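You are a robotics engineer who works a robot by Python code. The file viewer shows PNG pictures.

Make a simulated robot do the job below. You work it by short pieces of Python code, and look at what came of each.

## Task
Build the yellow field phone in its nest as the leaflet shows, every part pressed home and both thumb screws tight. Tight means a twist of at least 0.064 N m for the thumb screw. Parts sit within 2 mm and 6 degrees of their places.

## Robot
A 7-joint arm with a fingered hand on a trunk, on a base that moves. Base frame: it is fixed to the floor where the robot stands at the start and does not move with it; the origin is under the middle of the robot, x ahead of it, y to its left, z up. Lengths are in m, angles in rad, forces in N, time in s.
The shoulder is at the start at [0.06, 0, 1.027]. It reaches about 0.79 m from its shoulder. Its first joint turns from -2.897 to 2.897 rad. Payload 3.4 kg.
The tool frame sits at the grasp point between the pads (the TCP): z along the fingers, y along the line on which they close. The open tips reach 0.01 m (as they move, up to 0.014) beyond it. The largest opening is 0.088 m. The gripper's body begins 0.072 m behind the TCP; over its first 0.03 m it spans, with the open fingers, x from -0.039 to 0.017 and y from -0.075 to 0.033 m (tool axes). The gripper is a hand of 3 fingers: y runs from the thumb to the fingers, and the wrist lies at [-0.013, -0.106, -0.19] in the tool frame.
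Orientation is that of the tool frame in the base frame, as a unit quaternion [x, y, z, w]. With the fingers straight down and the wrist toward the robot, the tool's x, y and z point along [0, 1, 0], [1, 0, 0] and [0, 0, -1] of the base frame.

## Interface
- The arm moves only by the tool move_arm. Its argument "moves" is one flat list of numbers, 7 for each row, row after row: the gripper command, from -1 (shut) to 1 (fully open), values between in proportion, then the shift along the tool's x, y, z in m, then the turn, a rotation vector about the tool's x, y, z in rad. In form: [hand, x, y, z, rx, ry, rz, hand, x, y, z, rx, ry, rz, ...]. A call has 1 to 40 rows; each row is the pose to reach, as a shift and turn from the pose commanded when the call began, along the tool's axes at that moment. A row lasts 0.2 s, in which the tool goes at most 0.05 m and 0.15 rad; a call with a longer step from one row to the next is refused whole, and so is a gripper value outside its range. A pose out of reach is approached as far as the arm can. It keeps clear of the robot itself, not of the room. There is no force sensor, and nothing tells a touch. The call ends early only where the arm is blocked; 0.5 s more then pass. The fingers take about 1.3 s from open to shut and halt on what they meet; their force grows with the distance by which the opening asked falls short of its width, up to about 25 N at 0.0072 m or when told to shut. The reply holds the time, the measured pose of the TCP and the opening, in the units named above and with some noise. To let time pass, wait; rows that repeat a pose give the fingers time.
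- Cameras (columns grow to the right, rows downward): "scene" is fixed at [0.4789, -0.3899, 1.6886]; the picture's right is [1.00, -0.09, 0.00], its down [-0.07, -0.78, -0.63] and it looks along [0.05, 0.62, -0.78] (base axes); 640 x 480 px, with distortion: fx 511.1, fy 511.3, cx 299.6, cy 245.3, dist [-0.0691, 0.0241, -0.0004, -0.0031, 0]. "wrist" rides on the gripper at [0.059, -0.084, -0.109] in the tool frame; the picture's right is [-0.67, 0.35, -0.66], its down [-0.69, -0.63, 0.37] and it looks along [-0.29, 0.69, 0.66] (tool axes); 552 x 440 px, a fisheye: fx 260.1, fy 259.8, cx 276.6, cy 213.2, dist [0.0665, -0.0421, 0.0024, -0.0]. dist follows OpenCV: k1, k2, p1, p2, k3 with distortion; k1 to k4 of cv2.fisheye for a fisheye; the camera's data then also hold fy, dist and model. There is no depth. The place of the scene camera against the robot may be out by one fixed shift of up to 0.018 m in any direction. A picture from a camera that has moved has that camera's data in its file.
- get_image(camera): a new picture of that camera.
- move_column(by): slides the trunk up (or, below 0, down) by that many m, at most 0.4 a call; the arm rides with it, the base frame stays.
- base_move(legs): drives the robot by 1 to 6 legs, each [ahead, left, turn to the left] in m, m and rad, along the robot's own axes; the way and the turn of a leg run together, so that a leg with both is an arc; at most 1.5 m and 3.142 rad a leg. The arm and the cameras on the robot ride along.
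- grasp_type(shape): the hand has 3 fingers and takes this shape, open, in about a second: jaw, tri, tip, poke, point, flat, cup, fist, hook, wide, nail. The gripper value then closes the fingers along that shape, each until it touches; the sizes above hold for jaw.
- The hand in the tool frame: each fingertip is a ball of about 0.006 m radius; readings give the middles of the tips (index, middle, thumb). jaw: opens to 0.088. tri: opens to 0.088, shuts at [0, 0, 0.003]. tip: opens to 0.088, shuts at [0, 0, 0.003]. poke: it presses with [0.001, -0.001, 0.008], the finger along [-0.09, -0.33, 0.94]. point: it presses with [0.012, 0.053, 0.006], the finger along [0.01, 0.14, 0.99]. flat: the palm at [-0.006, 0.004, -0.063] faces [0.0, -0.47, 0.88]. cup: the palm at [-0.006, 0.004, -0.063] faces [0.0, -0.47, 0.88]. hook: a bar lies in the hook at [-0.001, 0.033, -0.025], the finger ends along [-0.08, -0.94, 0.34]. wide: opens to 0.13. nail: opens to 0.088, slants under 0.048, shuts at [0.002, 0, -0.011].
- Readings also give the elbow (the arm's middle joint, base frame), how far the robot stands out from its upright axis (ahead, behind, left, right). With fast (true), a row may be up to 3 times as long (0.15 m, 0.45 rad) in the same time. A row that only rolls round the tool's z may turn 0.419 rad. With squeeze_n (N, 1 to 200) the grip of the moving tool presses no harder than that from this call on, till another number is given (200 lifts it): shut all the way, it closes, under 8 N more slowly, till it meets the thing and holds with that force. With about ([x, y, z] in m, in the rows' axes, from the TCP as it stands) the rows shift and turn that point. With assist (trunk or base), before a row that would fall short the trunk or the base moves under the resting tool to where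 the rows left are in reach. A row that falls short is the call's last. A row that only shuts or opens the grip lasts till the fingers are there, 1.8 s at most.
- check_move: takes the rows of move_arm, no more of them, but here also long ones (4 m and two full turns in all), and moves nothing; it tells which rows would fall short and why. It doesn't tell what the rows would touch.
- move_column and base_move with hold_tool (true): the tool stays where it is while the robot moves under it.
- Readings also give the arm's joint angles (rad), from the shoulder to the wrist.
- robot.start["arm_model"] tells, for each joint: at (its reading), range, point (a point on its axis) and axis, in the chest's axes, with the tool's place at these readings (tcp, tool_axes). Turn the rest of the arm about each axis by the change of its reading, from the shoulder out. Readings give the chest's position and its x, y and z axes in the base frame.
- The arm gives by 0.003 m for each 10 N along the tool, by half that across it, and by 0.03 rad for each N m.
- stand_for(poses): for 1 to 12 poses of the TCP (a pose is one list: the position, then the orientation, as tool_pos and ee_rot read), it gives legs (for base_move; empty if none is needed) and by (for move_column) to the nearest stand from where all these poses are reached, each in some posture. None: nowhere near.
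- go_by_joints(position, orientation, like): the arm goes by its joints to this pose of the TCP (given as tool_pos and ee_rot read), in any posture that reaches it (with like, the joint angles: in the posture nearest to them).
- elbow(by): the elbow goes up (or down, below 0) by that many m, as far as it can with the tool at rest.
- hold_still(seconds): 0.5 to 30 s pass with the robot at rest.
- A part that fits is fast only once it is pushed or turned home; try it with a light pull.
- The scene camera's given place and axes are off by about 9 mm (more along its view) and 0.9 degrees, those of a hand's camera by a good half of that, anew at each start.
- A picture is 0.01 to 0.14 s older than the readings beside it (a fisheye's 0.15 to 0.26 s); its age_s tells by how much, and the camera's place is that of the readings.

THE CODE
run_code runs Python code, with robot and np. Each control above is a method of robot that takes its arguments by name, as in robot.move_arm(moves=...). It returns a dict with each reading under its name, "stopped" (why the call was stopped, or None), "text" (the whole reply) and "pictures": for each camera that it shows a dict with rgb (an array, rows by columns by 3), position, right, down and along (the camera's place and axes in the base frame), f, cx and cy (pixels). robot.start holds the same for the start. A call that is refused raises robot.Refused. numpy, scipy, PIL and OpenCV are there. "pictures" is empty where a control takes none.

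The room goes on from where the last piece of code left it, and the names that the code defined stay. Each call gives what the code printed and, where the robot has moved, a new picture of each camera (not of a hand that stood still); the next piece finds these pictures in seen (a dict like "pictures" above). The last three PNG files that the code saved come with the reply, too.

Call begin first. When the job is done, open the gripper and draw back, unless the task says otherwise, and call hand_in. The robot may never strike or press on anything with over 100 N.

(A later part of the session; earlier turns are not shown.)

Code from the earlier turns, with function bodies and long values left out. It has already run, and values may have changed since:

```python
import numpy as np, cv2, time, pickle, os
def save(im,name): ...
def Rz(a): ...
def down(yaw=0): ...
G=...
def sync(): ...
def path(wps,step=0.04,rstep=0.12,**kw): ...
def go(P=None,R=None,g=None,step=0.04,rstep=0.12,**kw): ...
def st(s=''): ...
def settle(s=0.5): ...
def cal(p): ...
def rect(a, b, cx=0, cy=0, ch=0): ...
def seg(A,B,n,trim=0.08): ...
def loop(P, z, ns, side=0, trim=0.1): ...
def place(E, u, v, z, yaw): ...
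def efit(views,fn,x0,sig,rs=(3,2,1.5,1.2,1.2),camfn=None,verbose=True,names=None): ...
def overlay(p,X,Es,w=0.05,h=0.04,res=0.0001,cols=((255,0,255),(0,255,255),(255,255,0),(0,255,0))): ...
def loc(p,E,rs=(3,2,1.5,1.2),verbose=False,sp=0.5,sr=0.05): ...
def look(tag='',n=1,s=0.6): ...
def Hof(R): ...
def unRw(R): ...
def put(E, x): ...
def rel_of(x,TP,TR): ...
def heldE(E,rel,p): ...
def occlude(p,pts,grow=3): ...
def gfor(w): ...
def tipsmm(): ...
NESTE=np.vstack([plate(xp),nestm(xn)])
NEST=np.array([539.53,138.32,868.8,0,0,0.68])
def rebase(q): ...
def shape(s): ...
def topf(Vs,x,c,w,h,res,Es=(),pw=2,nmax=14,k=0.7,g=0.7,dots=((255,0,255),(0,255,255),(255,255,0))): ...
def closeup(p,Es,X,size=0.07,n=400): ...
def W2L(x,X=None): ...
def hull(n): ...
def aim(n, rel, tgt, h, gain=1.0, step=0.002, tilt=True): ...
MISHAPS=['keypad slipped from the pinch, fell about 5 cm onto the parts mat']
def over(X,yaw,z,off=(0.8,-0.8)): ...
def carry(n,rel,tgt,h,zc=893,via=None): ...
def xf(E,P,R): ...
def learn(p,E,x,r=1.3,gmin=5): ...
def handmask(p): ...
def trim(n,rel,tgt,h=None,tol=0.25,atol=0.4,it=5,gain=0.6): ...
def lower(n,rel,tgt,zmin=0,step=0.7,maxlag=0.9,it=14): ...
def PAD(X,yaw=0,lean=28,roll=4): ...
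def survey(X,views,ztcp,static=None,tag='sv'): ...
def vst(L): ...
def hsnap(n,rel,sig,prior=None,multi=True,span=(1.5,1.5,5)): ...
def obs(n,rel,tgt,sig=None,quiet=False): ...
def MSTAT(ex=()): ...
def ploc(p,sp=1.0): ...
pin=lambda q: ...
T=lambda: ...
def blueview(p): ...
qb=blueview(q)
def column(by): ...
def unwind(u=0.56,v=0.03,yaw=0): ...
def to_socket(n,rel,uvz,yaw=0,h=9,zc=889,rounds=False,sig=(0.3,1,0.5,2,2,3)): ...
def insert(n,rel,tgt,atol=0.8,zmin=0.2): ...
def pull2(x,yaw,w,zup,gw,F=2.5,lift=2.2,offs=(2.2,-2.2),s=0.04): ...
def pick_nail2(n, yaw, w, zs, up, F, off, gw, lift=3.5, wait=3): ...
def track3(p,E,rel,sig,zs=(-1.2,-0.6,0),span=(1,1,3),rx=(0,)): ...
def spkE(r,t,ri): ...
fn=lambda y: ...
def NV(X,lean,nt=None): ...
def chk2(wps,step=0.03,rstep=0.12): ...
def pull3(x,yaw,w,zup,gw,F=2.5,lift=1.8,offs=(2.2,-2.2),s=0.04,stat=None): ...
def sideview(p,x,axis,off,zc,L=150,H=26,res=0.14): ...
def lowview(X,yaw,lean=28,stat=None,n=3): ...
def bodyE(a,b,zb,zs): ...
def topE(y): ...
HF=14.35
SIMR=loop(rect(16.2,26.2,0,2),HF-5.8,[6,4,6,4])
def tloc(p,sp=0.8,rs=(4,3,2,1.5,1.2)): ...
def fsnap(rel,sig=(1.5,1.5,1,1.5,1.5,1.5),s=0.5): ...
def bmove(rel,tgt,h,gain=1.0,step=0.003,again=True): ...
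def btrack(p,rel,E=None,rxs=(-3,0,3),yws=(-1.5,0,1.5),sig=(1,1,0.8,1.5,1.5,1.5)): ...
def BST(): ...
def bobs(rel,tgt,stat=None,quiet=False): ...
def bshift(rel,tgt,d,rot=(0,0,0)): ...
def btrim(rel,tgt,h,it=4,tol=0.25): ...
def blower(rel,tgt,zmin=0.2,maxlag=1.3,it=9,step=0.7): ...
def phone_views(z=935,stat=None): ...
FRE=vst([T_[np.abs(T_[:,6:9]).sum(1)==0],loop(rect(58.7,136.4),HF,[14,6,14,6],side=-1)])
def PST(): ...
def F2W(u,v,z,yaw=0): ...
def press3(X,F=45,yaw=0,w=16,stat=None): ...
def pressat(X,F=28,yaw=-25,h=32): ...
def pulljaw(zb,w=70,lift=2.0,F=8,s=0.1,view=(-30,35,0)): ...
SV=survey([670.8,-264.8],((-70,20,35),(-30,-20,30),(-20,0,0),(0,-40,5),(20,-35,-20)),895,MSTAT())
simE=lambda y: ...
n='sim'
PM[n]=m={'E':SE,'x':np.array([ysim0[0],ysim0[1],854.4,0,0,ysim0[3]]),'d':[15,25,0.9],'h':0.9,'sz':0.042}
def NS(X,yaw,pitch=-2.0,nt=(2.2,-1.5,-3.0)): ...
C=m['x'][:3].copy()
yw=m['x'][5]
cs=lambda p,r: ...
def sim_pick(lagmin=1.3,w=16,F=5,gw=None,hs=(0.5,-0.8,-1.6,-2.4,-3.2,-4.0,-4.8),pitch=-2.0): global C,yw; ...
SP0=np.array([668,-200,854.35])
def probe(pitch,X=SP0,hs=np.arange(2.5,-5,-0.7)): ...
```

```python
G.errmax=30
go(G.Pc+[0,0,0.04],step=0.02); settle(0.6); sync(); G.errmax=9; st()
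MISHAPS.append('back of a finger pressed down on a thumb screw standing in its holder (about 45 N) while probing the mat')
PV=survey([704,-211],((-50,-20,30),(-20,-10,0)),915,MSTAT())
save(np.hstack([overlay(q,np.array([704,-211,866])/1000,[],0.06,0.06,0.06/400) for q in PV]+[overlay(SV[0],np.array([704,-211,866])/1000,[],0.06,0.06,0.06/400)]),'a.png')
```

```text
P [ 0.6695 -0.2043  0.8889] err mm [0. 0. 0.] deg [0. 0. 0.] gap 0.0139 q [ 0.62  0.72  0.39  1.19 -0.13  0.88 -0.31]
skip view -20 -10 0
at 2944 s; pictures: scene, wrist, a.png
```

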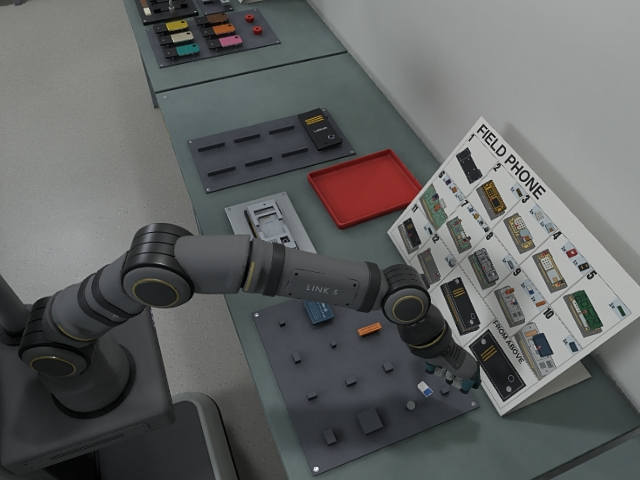

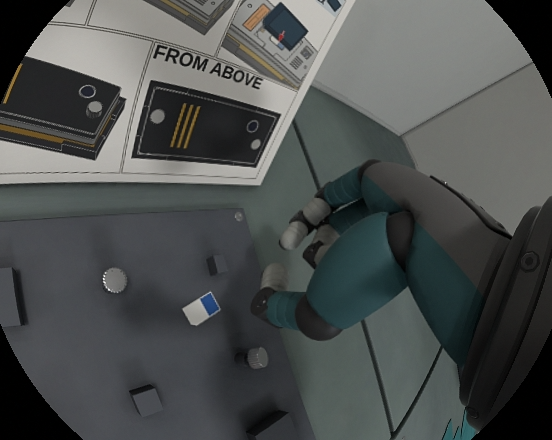

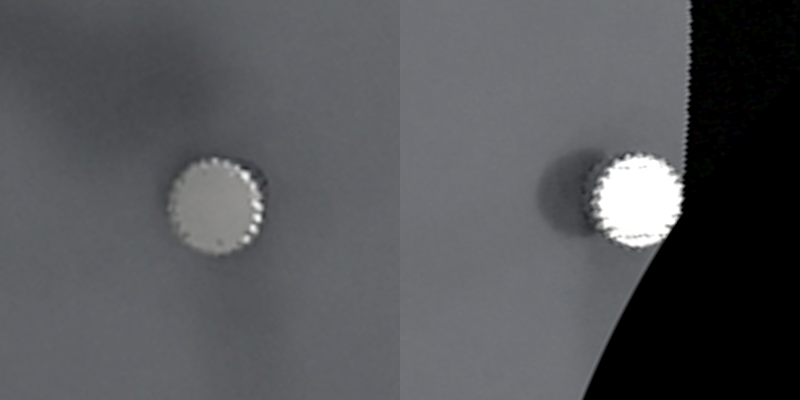

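```python
go(*over([600,-171],0,900))
SP0=np.array([598,-171,854.35])
qa=probe(10,SP0); qb=probe(-8,SP0)
save(np.hstack([closeup(q,[],q['TP']+q['TR']@[0,0,-0.003],0.045,440) for q in (qa,qb)]),'a.png')
```

```text
10 [(2.5, 853.93, 0.3), (1.8, 853.26, 0.3), (1.1, 853.24, 1.0), (0.4, 853.03, 1.5)] 0.0141 [[1.9, 12.1, -9.4], [2.4, -13.3, -10.7]]
-8 [(2.5, 853.77, -0.3), (1.8, 853.86, 0.5), (1.1, 852.61, -0.1), (0.4, 852.65, 0.7), (-0.3, 851.96, 0.7), (-1.0, 851.6, 1.0), (-1.7, 851.45, 1.6)] 0.0138 [[2.4, 13.1, -9.6], [2.2, -13.5, -11.9]]
at 2967 s; pictures: scene, wrist, a.png
```

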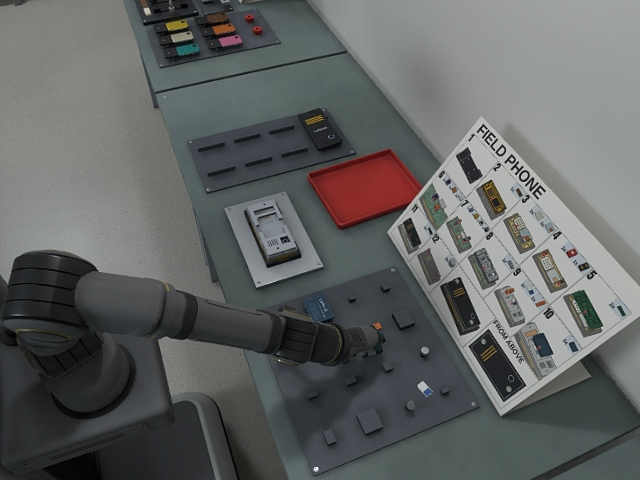

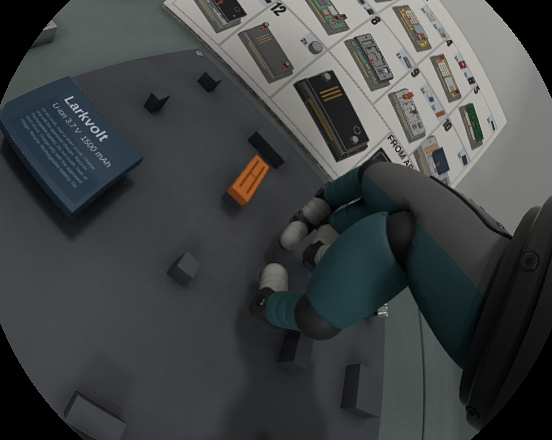

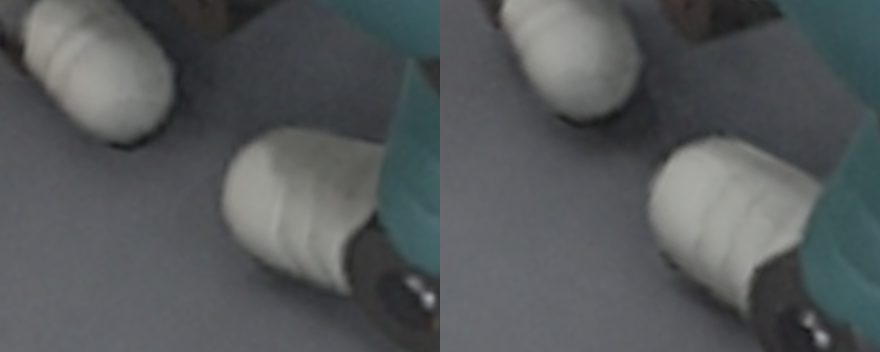

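```python
go(*over([600,-200],0,905))
SV=survey([674,-285],((-70,20,35),(-45,0,0),(-30,-20,30),(-20,-10,10),(0,-40,5)),900,MSTAT((n,)))
m['x']=efit(SV,lambda x:put(m['E'],x),m['x'],(1.5,1.5,0,0,0,4),rs=(4,3,2,1.5,1.2),names='u v z rx ry yaw')
save(topf(SV,np.zeros(6),[674,-285,854.4],110,110,0.14),'a.png')
go(*over([620,-250],-60,930)); shape('poke'); settle(0.5); T3=np.array(tipsmm()); print(T3)
P,R=PAD([0,0,0],0); print((P*1000+T3@R.T).round(1))
```

```text
u=676.50 v=-263.80 z=854.40 rx=0.00 ry=0.00 yaw=12.95 | n 172 med 0.45 inl 0.42 maxsd 0.25
[[  2.    0.5   2.8]
 [ -8.3  -2.6 -39.4]
 [  4.9  -2.6 -34.8]]
[[  0.3   0.2   5.8]
 [-22.2 -12.6  40.8]
 [-20.1   0.9  37.7]]
at 2984 s; pictures: scene, wrist, a.png
```

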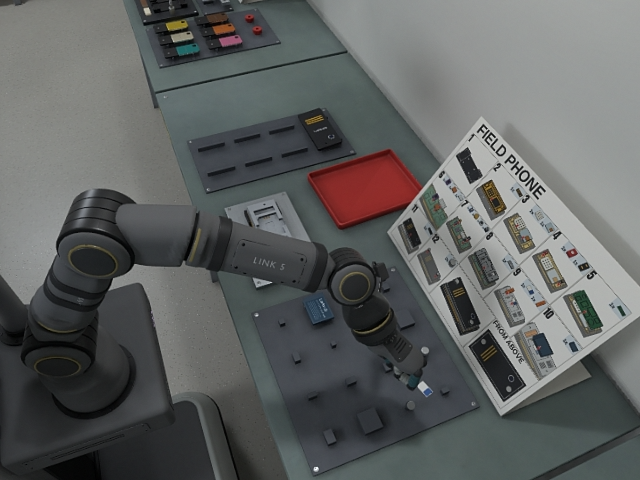

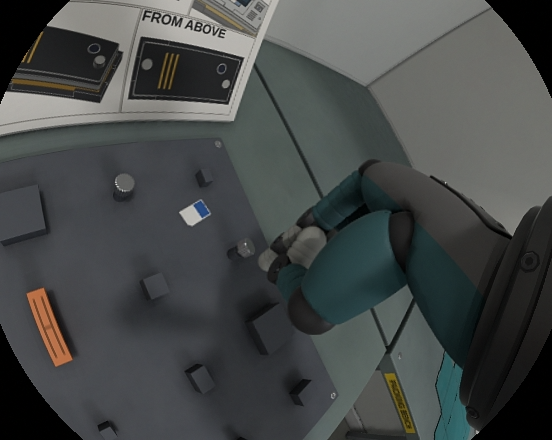

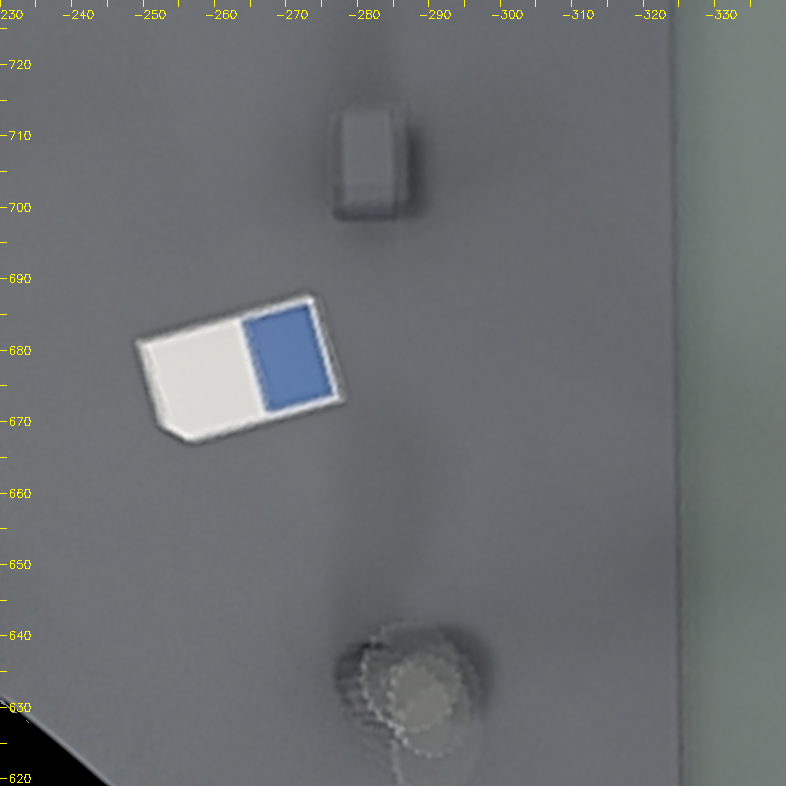

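```python
m['x']=efit(SV,lambda x:put(m['E'],x),[677,-263.4,854.4,0,0,15.5],(1.5,1.5,0,0,0,4),rs=(3,2,1.5,1.2),names='u v z rx ry yaw')
def simfit(q,x0,sig=(1.5,1.5,0,0,0,4),span=(1.5,6),stat=None):
    b=None
    for du in (-span[0],0,span[0]):
        for dv in (-span[0],0,span[0]):
            for a in (-span[1],0,span[1]):
                try: x=efit([q],lambda x:put(m['E'],x),np.array(x0)+[du,dv,0,0,0,a],sig,rs=(3,2,1.5,1.2),verbose=False)
                except Exception: continue
                s=G.fit['n']*G.fit['inl']
                if b is None or s>b[0]: b=(s,x,G.fit)
    G.fit=b[2]; return b[1]
yawh=-62; X0=m['x'][:3]+Rz(m['x'][5])@[0,4,0.85]
print(chk2([(*PAD(X0+[0,0,20],yawh),G.grip),(*PAD(X0,yawh),G.grip),(*PAD(X0+[-3,-60,0],yawh-15),G.grip)]))
go(*PAD(X0+[0,0,40],yawh)); go(*PAD(X0+[0,0,10],yawh),step=0.01); p=look(); q=ploc(p,0.6); rebase(q)
go(*PAD(X0+[0,0,2.5],yawh),step=0.003); p=look(); q=ploc(p,0.6); rebase(q)
for h in (0.5,-0.4,-1.2,-2.0,-2.8):
    P,R=PAD(X0+[0,0,h],yawh); go(P,R,step=0.001); p=look(); q=ploc(p,0.6); e=(q['TP']-P)*1000; print(h,e.round(2),tipsmm()[0])
    if e[2]>0.7 and h<0: break
G.hh=h; G.T=[overlay(q,X0/1000,[put(m['E'],m['x'])],0.06,0.06,0.06/420)]
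X1=X0+[-1,-20,h]; go(*PAD(X1,yawh-10),step=0.003,rstep=0.03); p=look(); q=loc(p,MSTAT((n,)),sp=0.6)
x=simfit(q,m['x']+[-1,-20,0,0,0,-5]); print(x.round(1),G.fit['n'],G.fit['inl'],((q['TP']-G.Pc)*1000).round(1))
G.T.append(overlay(q,X1/1000,[put(m['E'],x)],0.06,0.06,0.06/420)); save(np.hstack(G.T),'a.png')
```

```text
u=676.79 v=-263.65 z=854.40 rx=0.00 ry=0.00 yaw=15.62 | n 180 med 0.23 inl 0.68 maxsd 0.20
(9, 'every row is in reach')
0.5 [ 0.64 -0.3  -0.  ] [2.0, 0.5, 2.8]
-0.4 [ 0.54  0.09 -0.02] [2.0, 0.5, 2.8]
-1.2 [ 0.07 -0.19  0.19] [2.0, 0.5, 2.8]
-2.0 [ 0.13 -0.1   1.03] [2.0, 0.5, 2.8]
[ 675.7 -284.8  854.4    0.     0.    11.8] 24 0.7083333333333334 [ 0.  -0.2  0.4]
at 2997 s; pictures: scene, wrist, a.png
```

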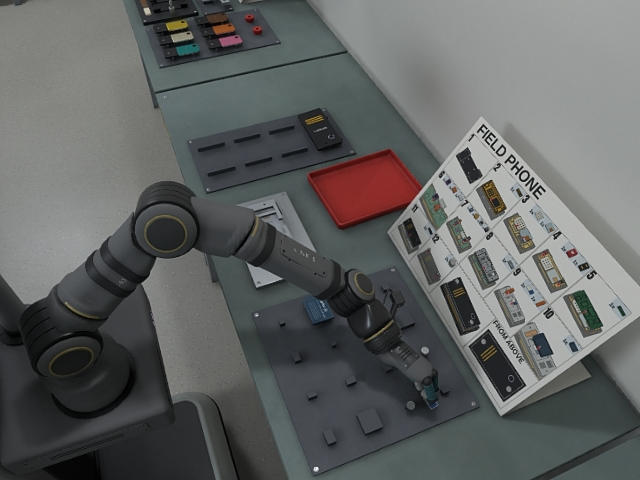

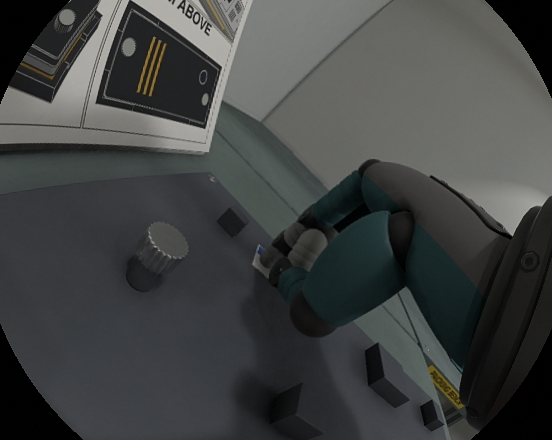

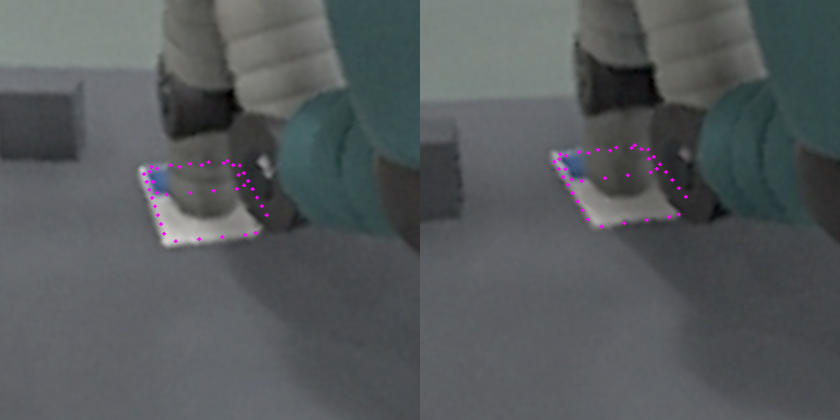

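```python
X2=X1+[-2,-28,-0.3]; go(*PAD(X2,-90),step=0.003,rstep=0.03); settle(0.5)
go(*PAD(X2+[0,0,6],-90),step=0.002); go(*PAD(X2+[0,0,42],-90),step=0.012)
go(*over([660,-330],-60,900))
SV=survey([674,-313],((-70,20,35),(-45,0,0),(-30,-20,30)),895,MSTAT((n,)))
x=simfit(SV[1],[673,-313,854.4,0,0,4]); m['x']=efit(SV,lambda x:put(m['E'],x),x,(1.5,1.5,0,0,0,4),rs=(3,2,1.5,1.2),names='u v z rx ry yaw')
ye=efit(SV,lambda y:place(seg(np.array([-25,0,0.]),np.array([25,0,0.]),20,0),674,y[0],854.4,0.7),[-324.7],[1],names='edge')
save(topf(SV,np.zeros(6),[674,-315,854.6],60,50,0.09),'a.png')
```

```text
u=672.06 v=-310.83 z=854.40 rx=0.00 ry=0.00 yaw=9.55 | n 103 med 0.17 inl 0.84 maxsd 0.22
edge=-324.25 | n 42 med 0.12 inl 0.90 maxsd 0.04
at 3010 s; pictures: scene, wrist, a.png
```

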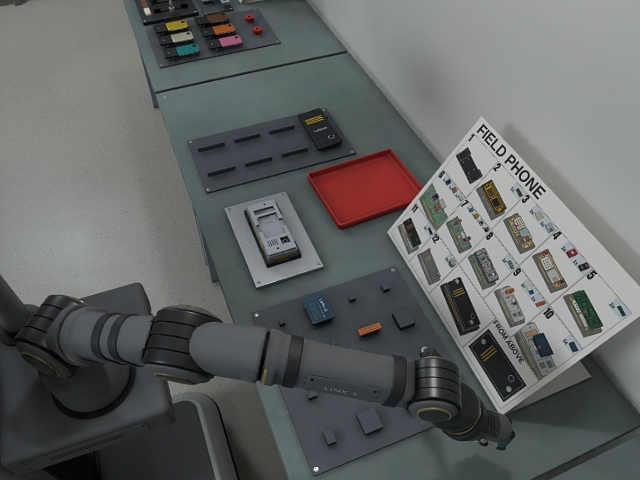

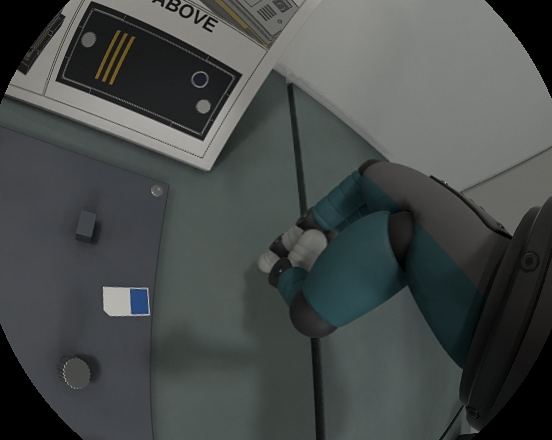

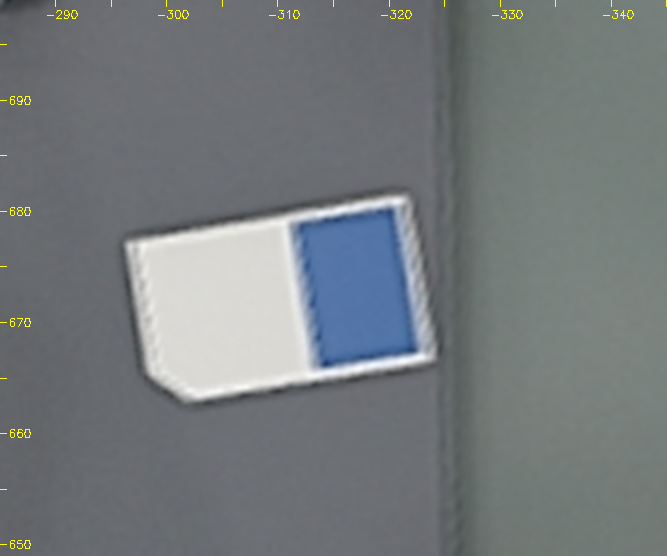

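```python
def padtouch(X0,yawh,stat,hs=(0.5,-0.6,-1.4,-2.1,-2.8),lag=0.7):
    go(*PAD(X0+[0,0,38],yawh)); go(*PAD(X0+[0,0,10],yawh),step=0.01); p=look(); rebase(stat(p))
    go(*PAD(X0+[0,0,2.5],yawh),step=0.003); p=look(); rebase(stat(p))
    for h in hs:
        P,R=PAD(X0+[0,0,h],yawh); go(P,R,step=0.001); p=look(); q=stat(p); e=(q['TP']-P)*1000; print(h,e.round(2))
        if e[2]>lag and h<0: break
    return h
X0=m['x'][:3]+Rz(m['x'][5])@[0,4,0.85]
h=padtouch(X0,-52,lambda p:ploc(p,0.6),lag=0.9)
X1=X0+[0,-10.5,h-0.2]; go(*PAD(X1,-90),step=0.002,rstep=0.04); settle(0.5)
go(*PAD(X1+[0,0,6],-90),step=0.002); go(*PAD(X1+[0,0,42],-90),step=0.012)
go(*over([660,-335],-60,900)); shape('nail'); go(g=gfor(0.018))
SV=survey([672,-322],((-70,20,35),(-45,0,0),(-30,-20,30)),895,MSTAT((n,)))
x=simfit(SV[1],[672,-321.5,854.4,0,0,4]); m['x']=efit(SV,lambda x:put(m['E'],x),x,(1.5,1.5,0,0,0,4),rs=(3,2,1.5,1.2),names='u v z rx ry yaw')
ye=efit(SV,lambda y:place(seg(np.array([-35,0,0.]),np.array([35,0,0.]),30,0),674,y[0],854.4,0.7),[-324.7],[1],names='edge')
save(topf(SV,np.zeros(6),[674,-320,854.6],60,50,0.09),'a.png')
```

```text
0.5 [-0.06 -0.23  0.12]
-0.6 [-0.12  0.21  0.36]
-1.4 [ 0.15 -0.38  0.54]
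-2.1 [0.   0.17 0.7 ]
-2.8 [0.2  0.07 1.18]
u=671.34 v=-322.23 z=854.40 rx=0.00 ry=0.00 yaw=-1.40 | n 105 med 0.23 inl 0.83 maxsd 0.25
edge=-324.34 | n 72 med 0.15 inl 0.83 maxsd 0.03
at 3040 s; pictures: scene, wrist, a.png
```

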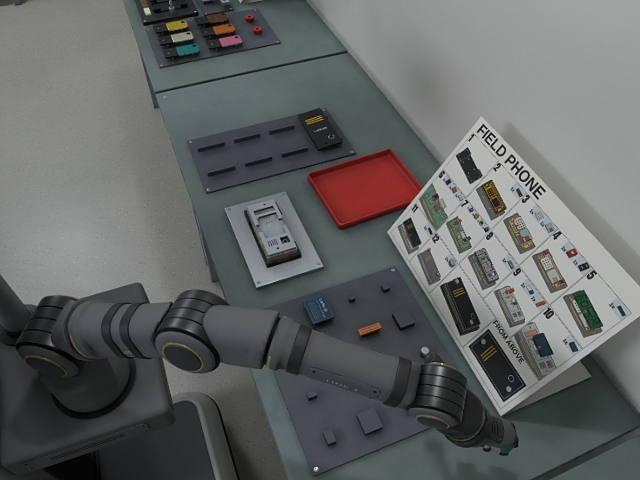

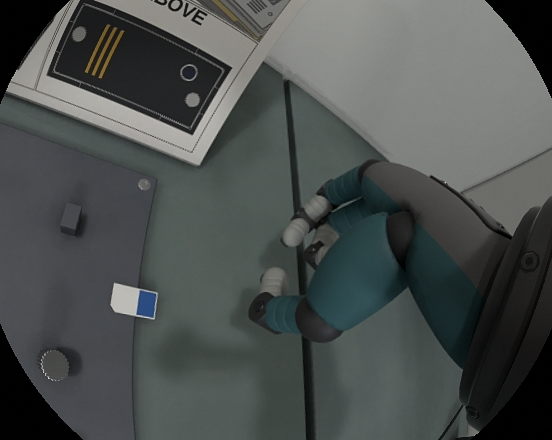

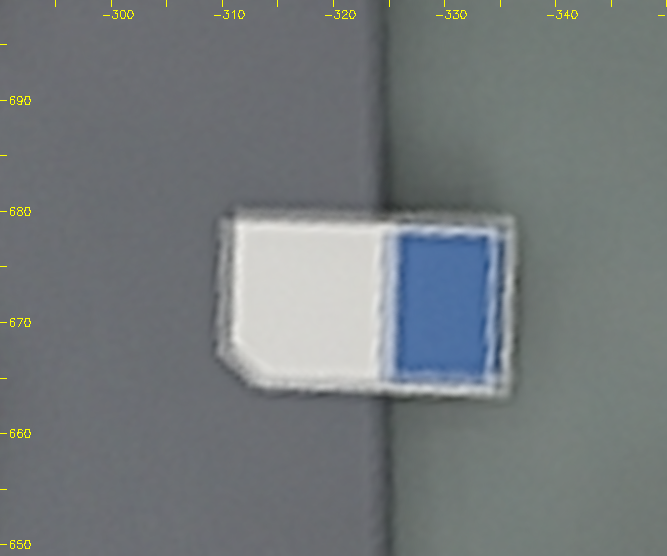

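```python
yw=0.0; C=np.r_[m['x'][0]+7.3*np.sin(np.radians(m['x'][5])),-329.6,852.4]; pit=-0.7
print(chk2([(*NS(C+[0,0,30],yw,pit),G.grip),(*NS(C,yw,pit),G.grip)]))
go(*NS(C+[0,0,35],yw,pit),g=gfor(0.016)); go(*NS(C+[0,0,12],yw,pit),step=0.008); p=look(); q=ploc(p,0.6); rebase(q)
go(*NS(C+[0,0,3],yw,pit),step=0.004); p=look(); q=ploc(p,0.6); rebase(q)
P,R=NS(C,yw,pit); go(P,R,step=0.001)
for k in range(4):
    p=look(); q=ploc(p,0.6); e=(q['TP']-P)*1000; print(e.round(2),round(G.fit['inl'],2),tipsmm()[::2])
    if abs(e[2])<0.3 and np.abs(e[:2]).max()<0.6: break
    if k<3: go(G.Pc-0.6*e/1000,step=0.001)
xx=efit([q],lambda x:put(m['E'],x),m['x'],(0.4,0.4,0,0,0,1),rs=(2,1.5,1.2),verbose=False)
rel0=rel_of(xx,q['TP'],q['TR']); print(rel0.round(1)); m['L_']=learn(q,m['E'],xx)
cs=lambda p,r: closeup(p,[heldE(m['L_'],r,p)],p['TP']+p['TR']@[0.005,0,-0.003],0.045,380)
G.T=[cs(q,rel0)]
go(g=gfor(0.002),squeeze_n=3); p=look(s=0.5); print(G.gap,tipsmm()[::2]); G.T.append(cs(p,rel0))
go(G.Pc+[0,0,0.003],step=0.002); p=look(s=0.5); print(G.gap,tipsmm()[::2]); G.T.append(cs(p,rel0))
save(np.hstack(G.T),'a.png')
```

```text
(6, 'every row is in reach')
[-0.52 -0.44 -0.25] 0.81 [[2.2, 14.5, -9.8], [1.7, -15.0, -10.8]]
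[-1.1  8.9  5.2 -0.1  0.8 -0.8]
0.0094 [[3.2, 10.3, -9.9], [1.8, -11.9, -11.5]]
0.0094 [[3.2, 10.3, -9.9], [1.8, -11.9, -11.5]]
at 3050 s; pictures: scene, wrist, a.png
```

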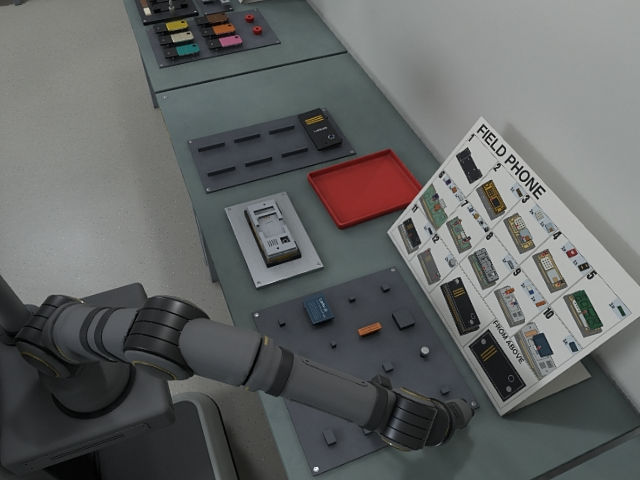

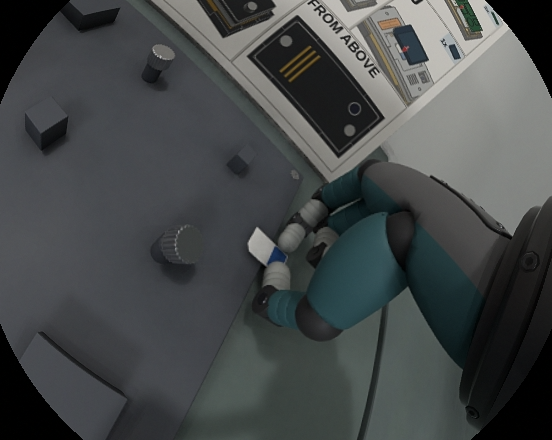

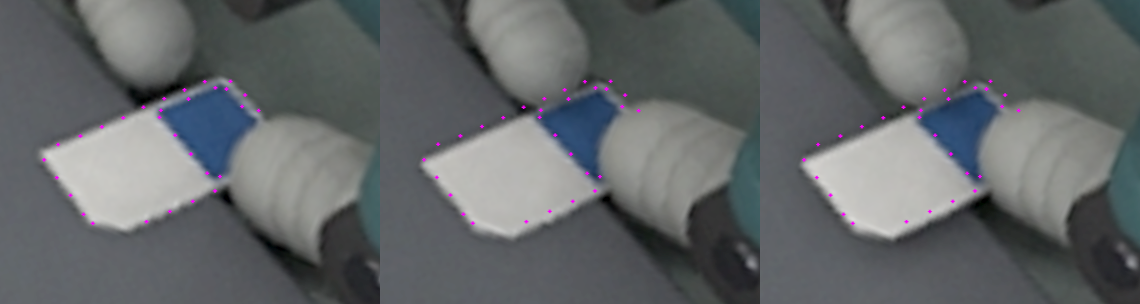

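```python
go(G.Pc+[0,0,0.002],step=0.002); go(G.Pc+[0,0.014,0],step=0.005); G.T=[]
rel=rel0+[-0.8,0,0,0,0,0]; m['anchor']=(rel[0],rel[2]); P0=G.Pc.copy()
rel=hsnap(n,rel,(0.6,1,0.6,3,3,3),None,span=(0.7,0.7,2))
for k in range(2):
    path([(P0+[0.003,0,0],G.Rc,G.grip),(P0+[-0.003,0.002,0],G.Rc,G.grip),(P0+[0,-0.003,0.002],G.Rc,G.grip),(P0,G.Rc,G.grip)],step=0.006); settle(2)
    rel=hsnap(n,rel,(0.3,1,0.5,2,2,2),(rel[0],rel[2]),span=(0.5,0.5,2))
save(np.hstack([cv2.resize(t,None,fx=1.5,fy=1.5) for t in G.T]),'a.png'); print(tipsmm())
```

```text
3052.2 0.0094 rel [-2.   9.6  5.3  1.2  0.8 -0.3] n25 i0.96
3056.5 0.0094 rel [-2.   9.7  5.4  1.5  0.9 -0.1] n25 i0.96
3060.7 0.0094 rel [-2.1  9.7  5.4  1.6  1.  -0.2] n25 i0.92
[[3.2, 10.3, -9.9], [-6.7, -3.3, -43.5], [1.8, -11.9, -11.5]]
at 3061 s; pictures: scene, wrist, a.png
```

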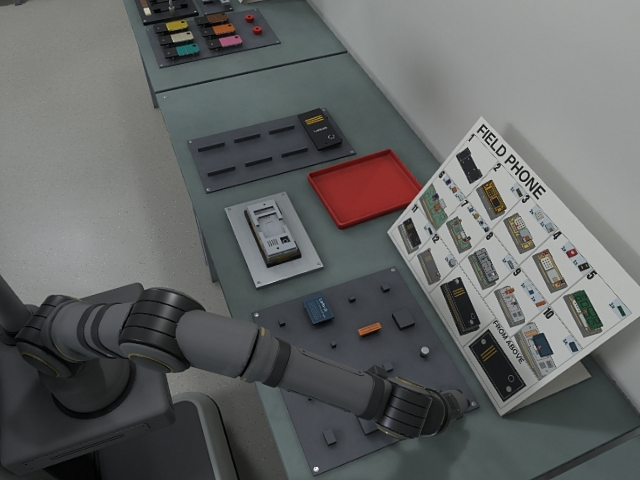

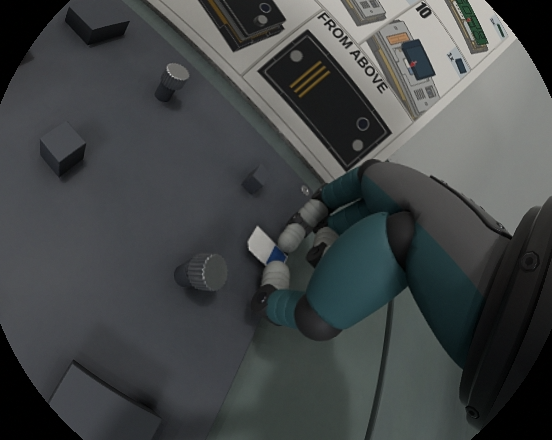

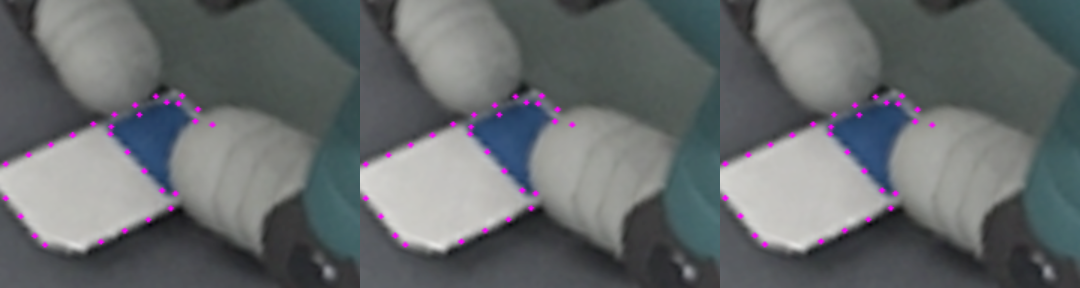

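```python
G.area='phone'; m['gone']=True; m['frozen']=True; m['anchor']=(rel[0],rel[2])
G.FE=vst([FRE,SIMR])
tgt=F2W(0,2,HF-6); tgt[3]=-8
carry(n,rel,tgt,16,zc=904); G.T=[]
r2=hsnap(n,rel,(0.3,1,0.5,2,2,2),m['anchor'],span=(0.5,0.5,2))
def framefit(p,hp=None):
    o=p if hp is None else occlude(p,hp); q=loc(o,NESTE); x=efit([q],lambda x:put(G.FE,x),G.XF,[0.6,0.6,0,0,0,0.5],verbose=False)
    print('frame',(x-NEST).round(2),G.fit['n'],round(G.fit['inl'],2)); G.XF=x
framefit(G.p_,heldE(hull(n),rel,G.p_)[:,:3]); tgt=F2W(0,2,HF-6); tgt[3]=-8
rel=obs(n,rel,tgt); rebase(G.q_); rel=aim(n,rel,tgt,7,step=0.003)
q=G.q_; save(overlay(q,tgt[:3]/1000,[heldE(m['L_'],rel,q),put(G.FE,G.XF)],0.08,0.07,0.08/700),'a.png'); st()
```

```text
3070.5 0.0094 rel [-1.9  9.9  5.6  1.2  0.9  0.3] n23 i0.96
frame [-0.78  0.57  9.24  0.    0.   -0.09] 86 0.8
loc i0.77 | off [-0.29 -1.08 19.24  0.24 -0.05  0.03] lag 1.6 0.0094
loc i0.78 | off [-0.18  0.3   6.18 -0.28  0.09  0.03] lag -0.8 0.0094
 P [0.5413 0.1304 0.8883] err mm [ 0.3 -0.  -1.4] deg [-0.25  0.06 -0.08] gap 0.0094 q [-0.39  0.12  0.18  2.08 -0.9   0.61  1.15]
at 3073 s; pictures: scene, wrist, a.png
```

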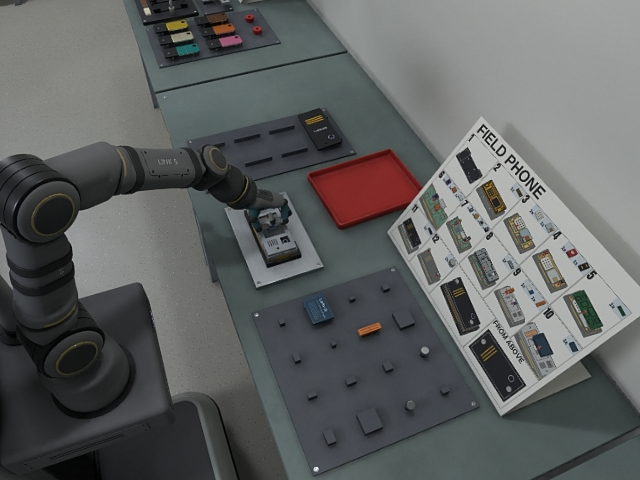

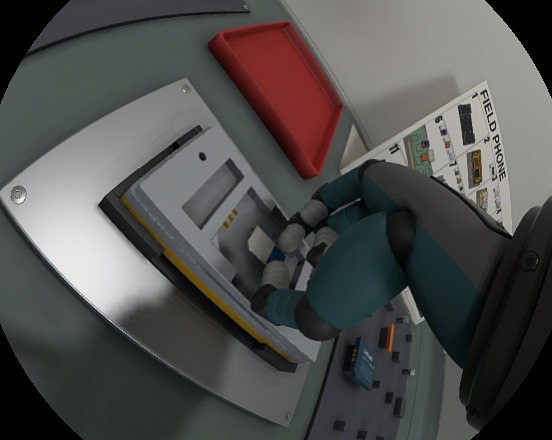

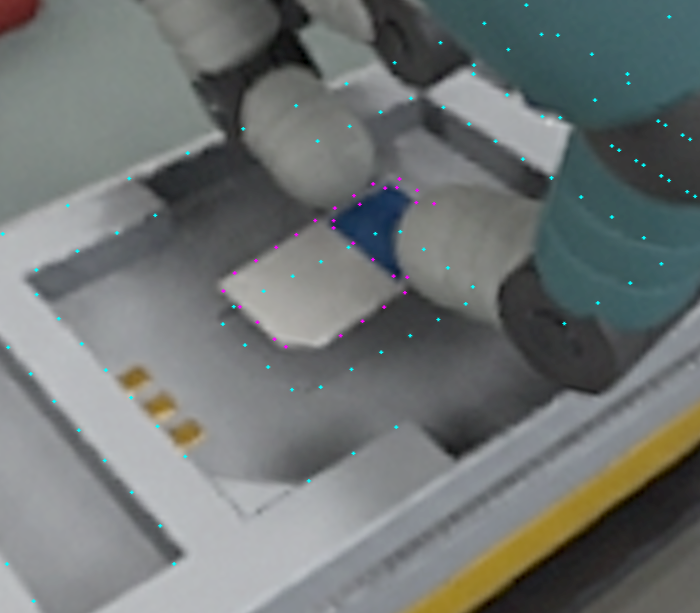

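```python
rel=aim(n,rel,tgt,4,0.7); rel=trim(n,rel,tgt,atol=0.8,tol=0.3,it=3)
rel,lag=lower(n,rel,tgt,step=0.7,maxlag=0.9,zmin=1.3,it=6)
q=G.q_; save(np.hstack([overlay(q,tgt[:3]/1000,[],0.06,0.05,0.06/560),overlay(q,tgt[:3]/1000,[heldE(m['L_'],rel,q),put(SIMR,G.XF)],0.06,0.05,0.06/560)]),'a.png'); print(tipsmm())
```

```text
loc i0.76 | off [ 0.09 -0.18  5.02  0.16 -0.1   0.  ] lag 0.2 0.0094
loc i0.74 | off [ 0.68  0.2   3.64  0.14 -0.11  0.02] lag -0.5 0.0094
loc i0.77 | off [-0.09 -0.01  3.38  0.17 -0.09  0.01] lag -0.0 0.0094
loc i0.77 | off [ 0.07 -0.46  2.66  0.14 -0.19  0.02] lag -0.0 0.0095
loc i0.76 | off [ 0.07 -0.46  2.64  0.14 -0.19  0.02] lag 0.6 0.0095
loc i0.77 | off [-0.49  0.25  2.15  0.14 -0.18  0.01] lag 0.9 0.0095
loc i0.76 | off [-0.48  0.19  2.14  0.14 -0.19  0.02] lag 1.5 0.0095
[[3.2, 10.3, -9.9], [-6.7, -3.3, -43.5], [1.8, -11.9, -11.5]]
at 3081 s; pictures: scene, wrist, a.png
```

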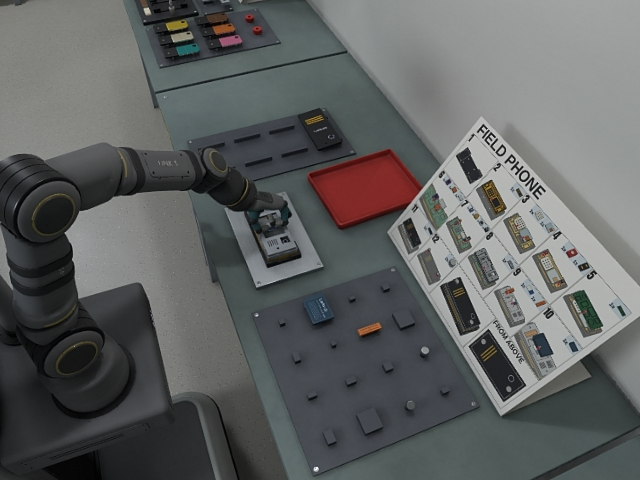

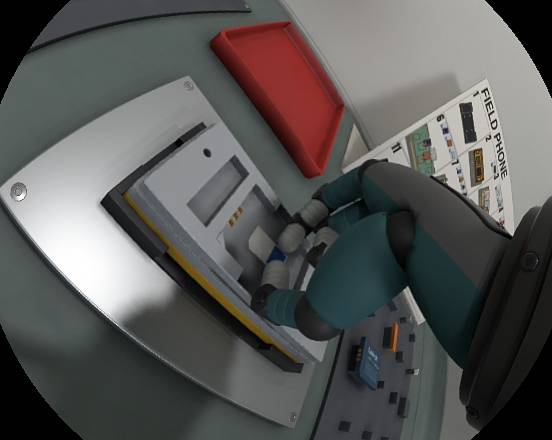

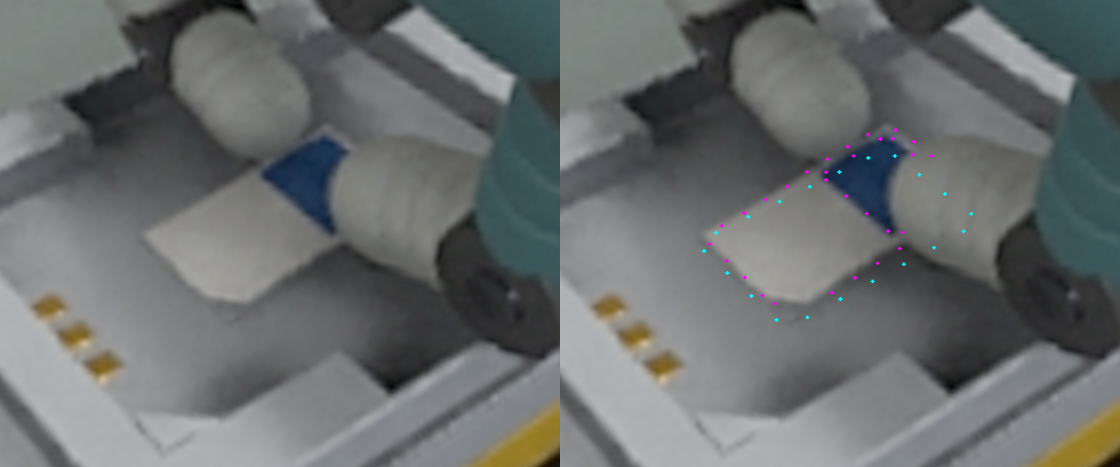

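```python
go(G.Pc+[0.0003,0,0.0009],step=0.001); go(g=gfor(0.0145)); settle(0.6); p=look(); A=overlay(p,tgt[:3]/1000,[],0.05,0.045,0.05/400)
go(G.Pc+[0,0,0.005],step=0.002); go(G.Pc+[0,0,0.025],step=0.008)
def simlook(z=925):
    vs=((-70,20,35),(-30,-20,35),(0,-45,5),(45,-25,-25))
    if unRw(Hof(G.Rc))[2]>0: vs=vs[::-1]
    PV=survey(F2W(0,2,0)[:2],vs,z,NESTE,'ph'); G.XF=efit(PV,lambda x:put(FRE,x),G.XF,[1,1,0,0,0,1],verbose=False); print('frame',(G.XF-NEST).round(2),round(G.fit['inl'],2))
    PV=[loc(p,vst([NESTE,put(FRE,G.XF)])) for p in PV]
    x=simfit(PV[1],F2W(0,2,HF-6.6),span=(1.5,5)); x=efit(PV,lambda x:put(m['E'],x),x,(1,1,1,3,3,3),rs=(2,1.5,1.2),verbose=False); print('sim in frame',W2L(x,G.XF).round(2),G.fit['n'],round(G.fit['inl'],2))
    return PV,x
PV,x=simlook()
save(np.hstack([A,topf(PV,G.XF*[1,1,0,0,0,1],[0,2,G.XF[2]+HF-6],40,28.8,0.08)[:360]]),'a.png')
```

```text
frame [-0.1  -0.22  9.24  0.    0.    0.25] 0.78
sim in frame [ 0.21  1.85  7.49 -0.5   2.05 -0.13] 156 0.84
at 3096 s; pictures: scene, wrist, a.png
```

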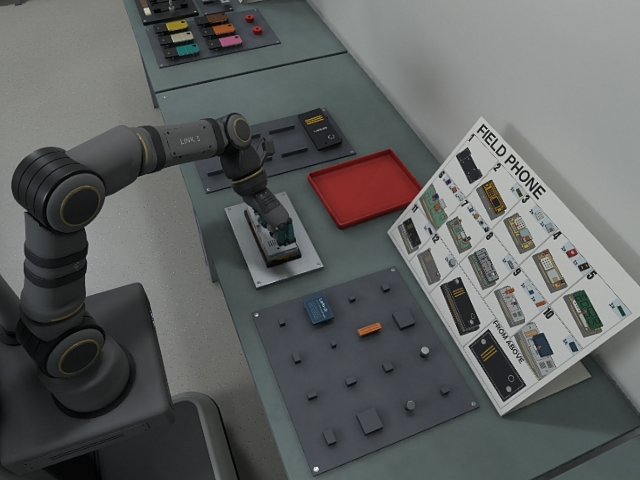

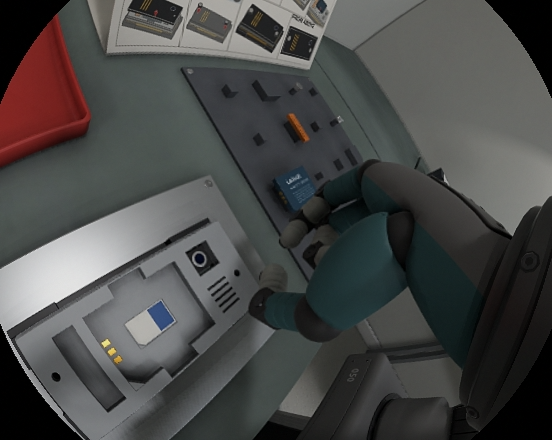

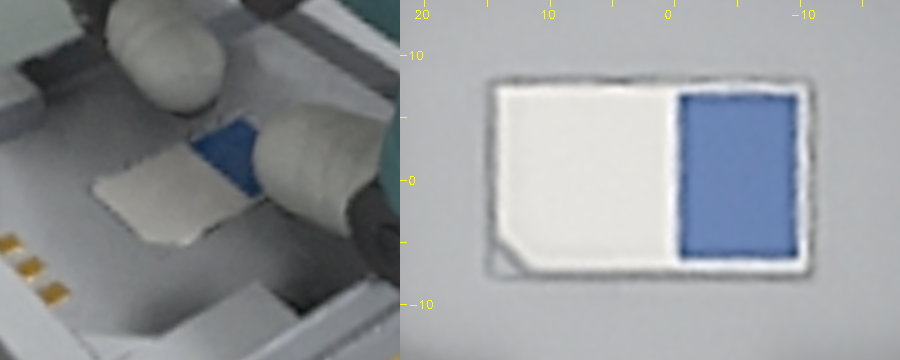

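```python
G.FE=vst([FRE,xf(loop(rect(13.2,9.6,0,-6.9),0,[3,4,3,4]),np.array([0.21,1.85,HF-6]),Rz(0))])
pressat(F2W(0.2,2,HF-6),F=28); st()
```

```text
press (sink mm, N): [(-1.6, 2), (-2.7, 13), (-3.0, 27)] [2.2, 0.9, 3.6]
 P [0.5376 0.1396 0.9268] err mm [0.2 0.7 0.5] deg [-0.06 -0.09  0.08] gap 0.0001 q [-0.6   0.12  0.21  2.21 -1.48  1.04  2.3 ]
at 3113 s; pictures: scene, wrist
```

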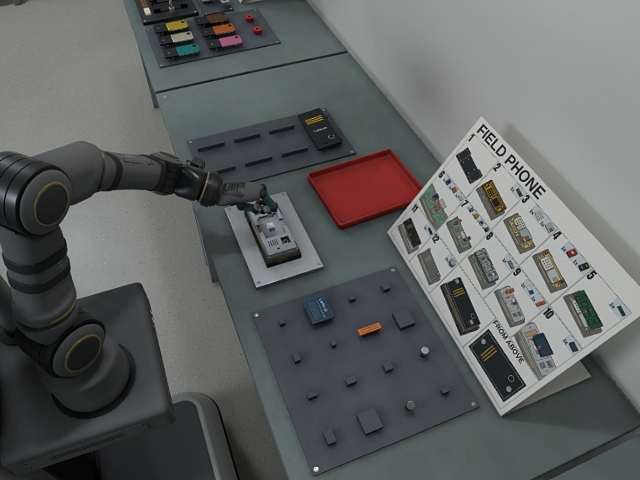

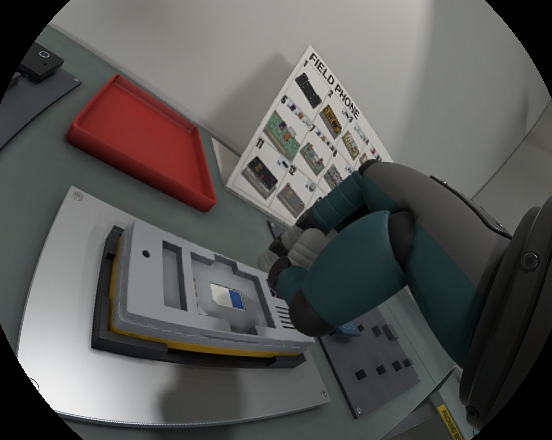

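```python
SIMV=PV; G.area='mat'
go(G.Pc+[0,0,0.02],down(-20)); go([0.58,0.0,0.93],down(-20)); shape('nail'); go(g=gfor(0.03))
AV=survey([632.5,-134.3],((-75,30,35),(-40,-20,30),(-20,20,50),(0,-50,5),(30,-30,-30)),905,MSTAT())
BV=survey([563,-59],((60,10,-45),(30,-40,-30),(0,-55,10),(-30,-20,50),(-75,40,40)),910,MSTAT())
def boxE(a,b,h,ch=0,ns=None):
    ns=ns or [max(3,int(b/3)),max(3,int(a/3))]*2
    if ch: ns=[ns[0],ns[1],2,ns[0],ns[1]]
    P=rect(a,b,ch=ch); return vst([loop(P,h,ns),loop(P,0,ns,side=1)])
ya=efit(AV+BV,lambda y:put(boxE(y[4],y[5],y[6],ns=[4,14,4,14]),[y[0],y[1],y[2],0,0,y[3]]),[632.5,-134.3,866.3,0.7,42,12,5.3],[1.5,1.5,0.3,2,1,1,1],rs=(4,3,2,1.5,1.2),names='u v z yaw a b h')
ybt=efit(AV+BV,lambda y:put(boxE(y[4],y[5],y[6],ch=y[7],ns=[18,14]),[y[0],y[1],y[2],0,0,y[3]]),[563,-59,866.3,0.7,42,58,5.7,6],[1.5,1.5,0.3,2,1,1,1,1.5],rs=(4,3,2,1.5,1.2),names='u v z yaw a b h ch')
save(np.hstack([topf(AV,np.zeros(6),[632.5,-134.3,ya[2]+ya[6]],30,70,0.12),topf(BV,np.zeros(6),[563,-59,ybt[2]+ybt[6]],72,70,0.12)]),'a.png')
p=G.shots[[k for k,s in enumerate(G.shots) if s.get('tag')=='poke'][-1]]; p=loc(cal(p)|{'mask':handmask(cal(p))},PST())
Es=[put(loop(rect(42.6,12.65,0,43.85),HF-d,[3,12,3,12]),G.XF) for d in (4,6)]
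save(overlay(p,F2W(0,44,HF)[:3]/1000,Es,0.06,0.04,0.06/700),'b.png')
```

```text
u=632.53 v=-133.64 z=866.67 yaw=0.80 a=41.96 b=11.88 h=5.12 | n 438 med 0.19 inl 0.81 maxsd 0.09
u=561.72 v=-60.69 z=868.35 yaw=0.70 a=40.86 b=57.09 h=3.62 ch=5.72 | n 419 med 0.28 inl 0.65 maxsd 0.22
at 3141 s; pictures: scene, wrist, a.png, b.png
```

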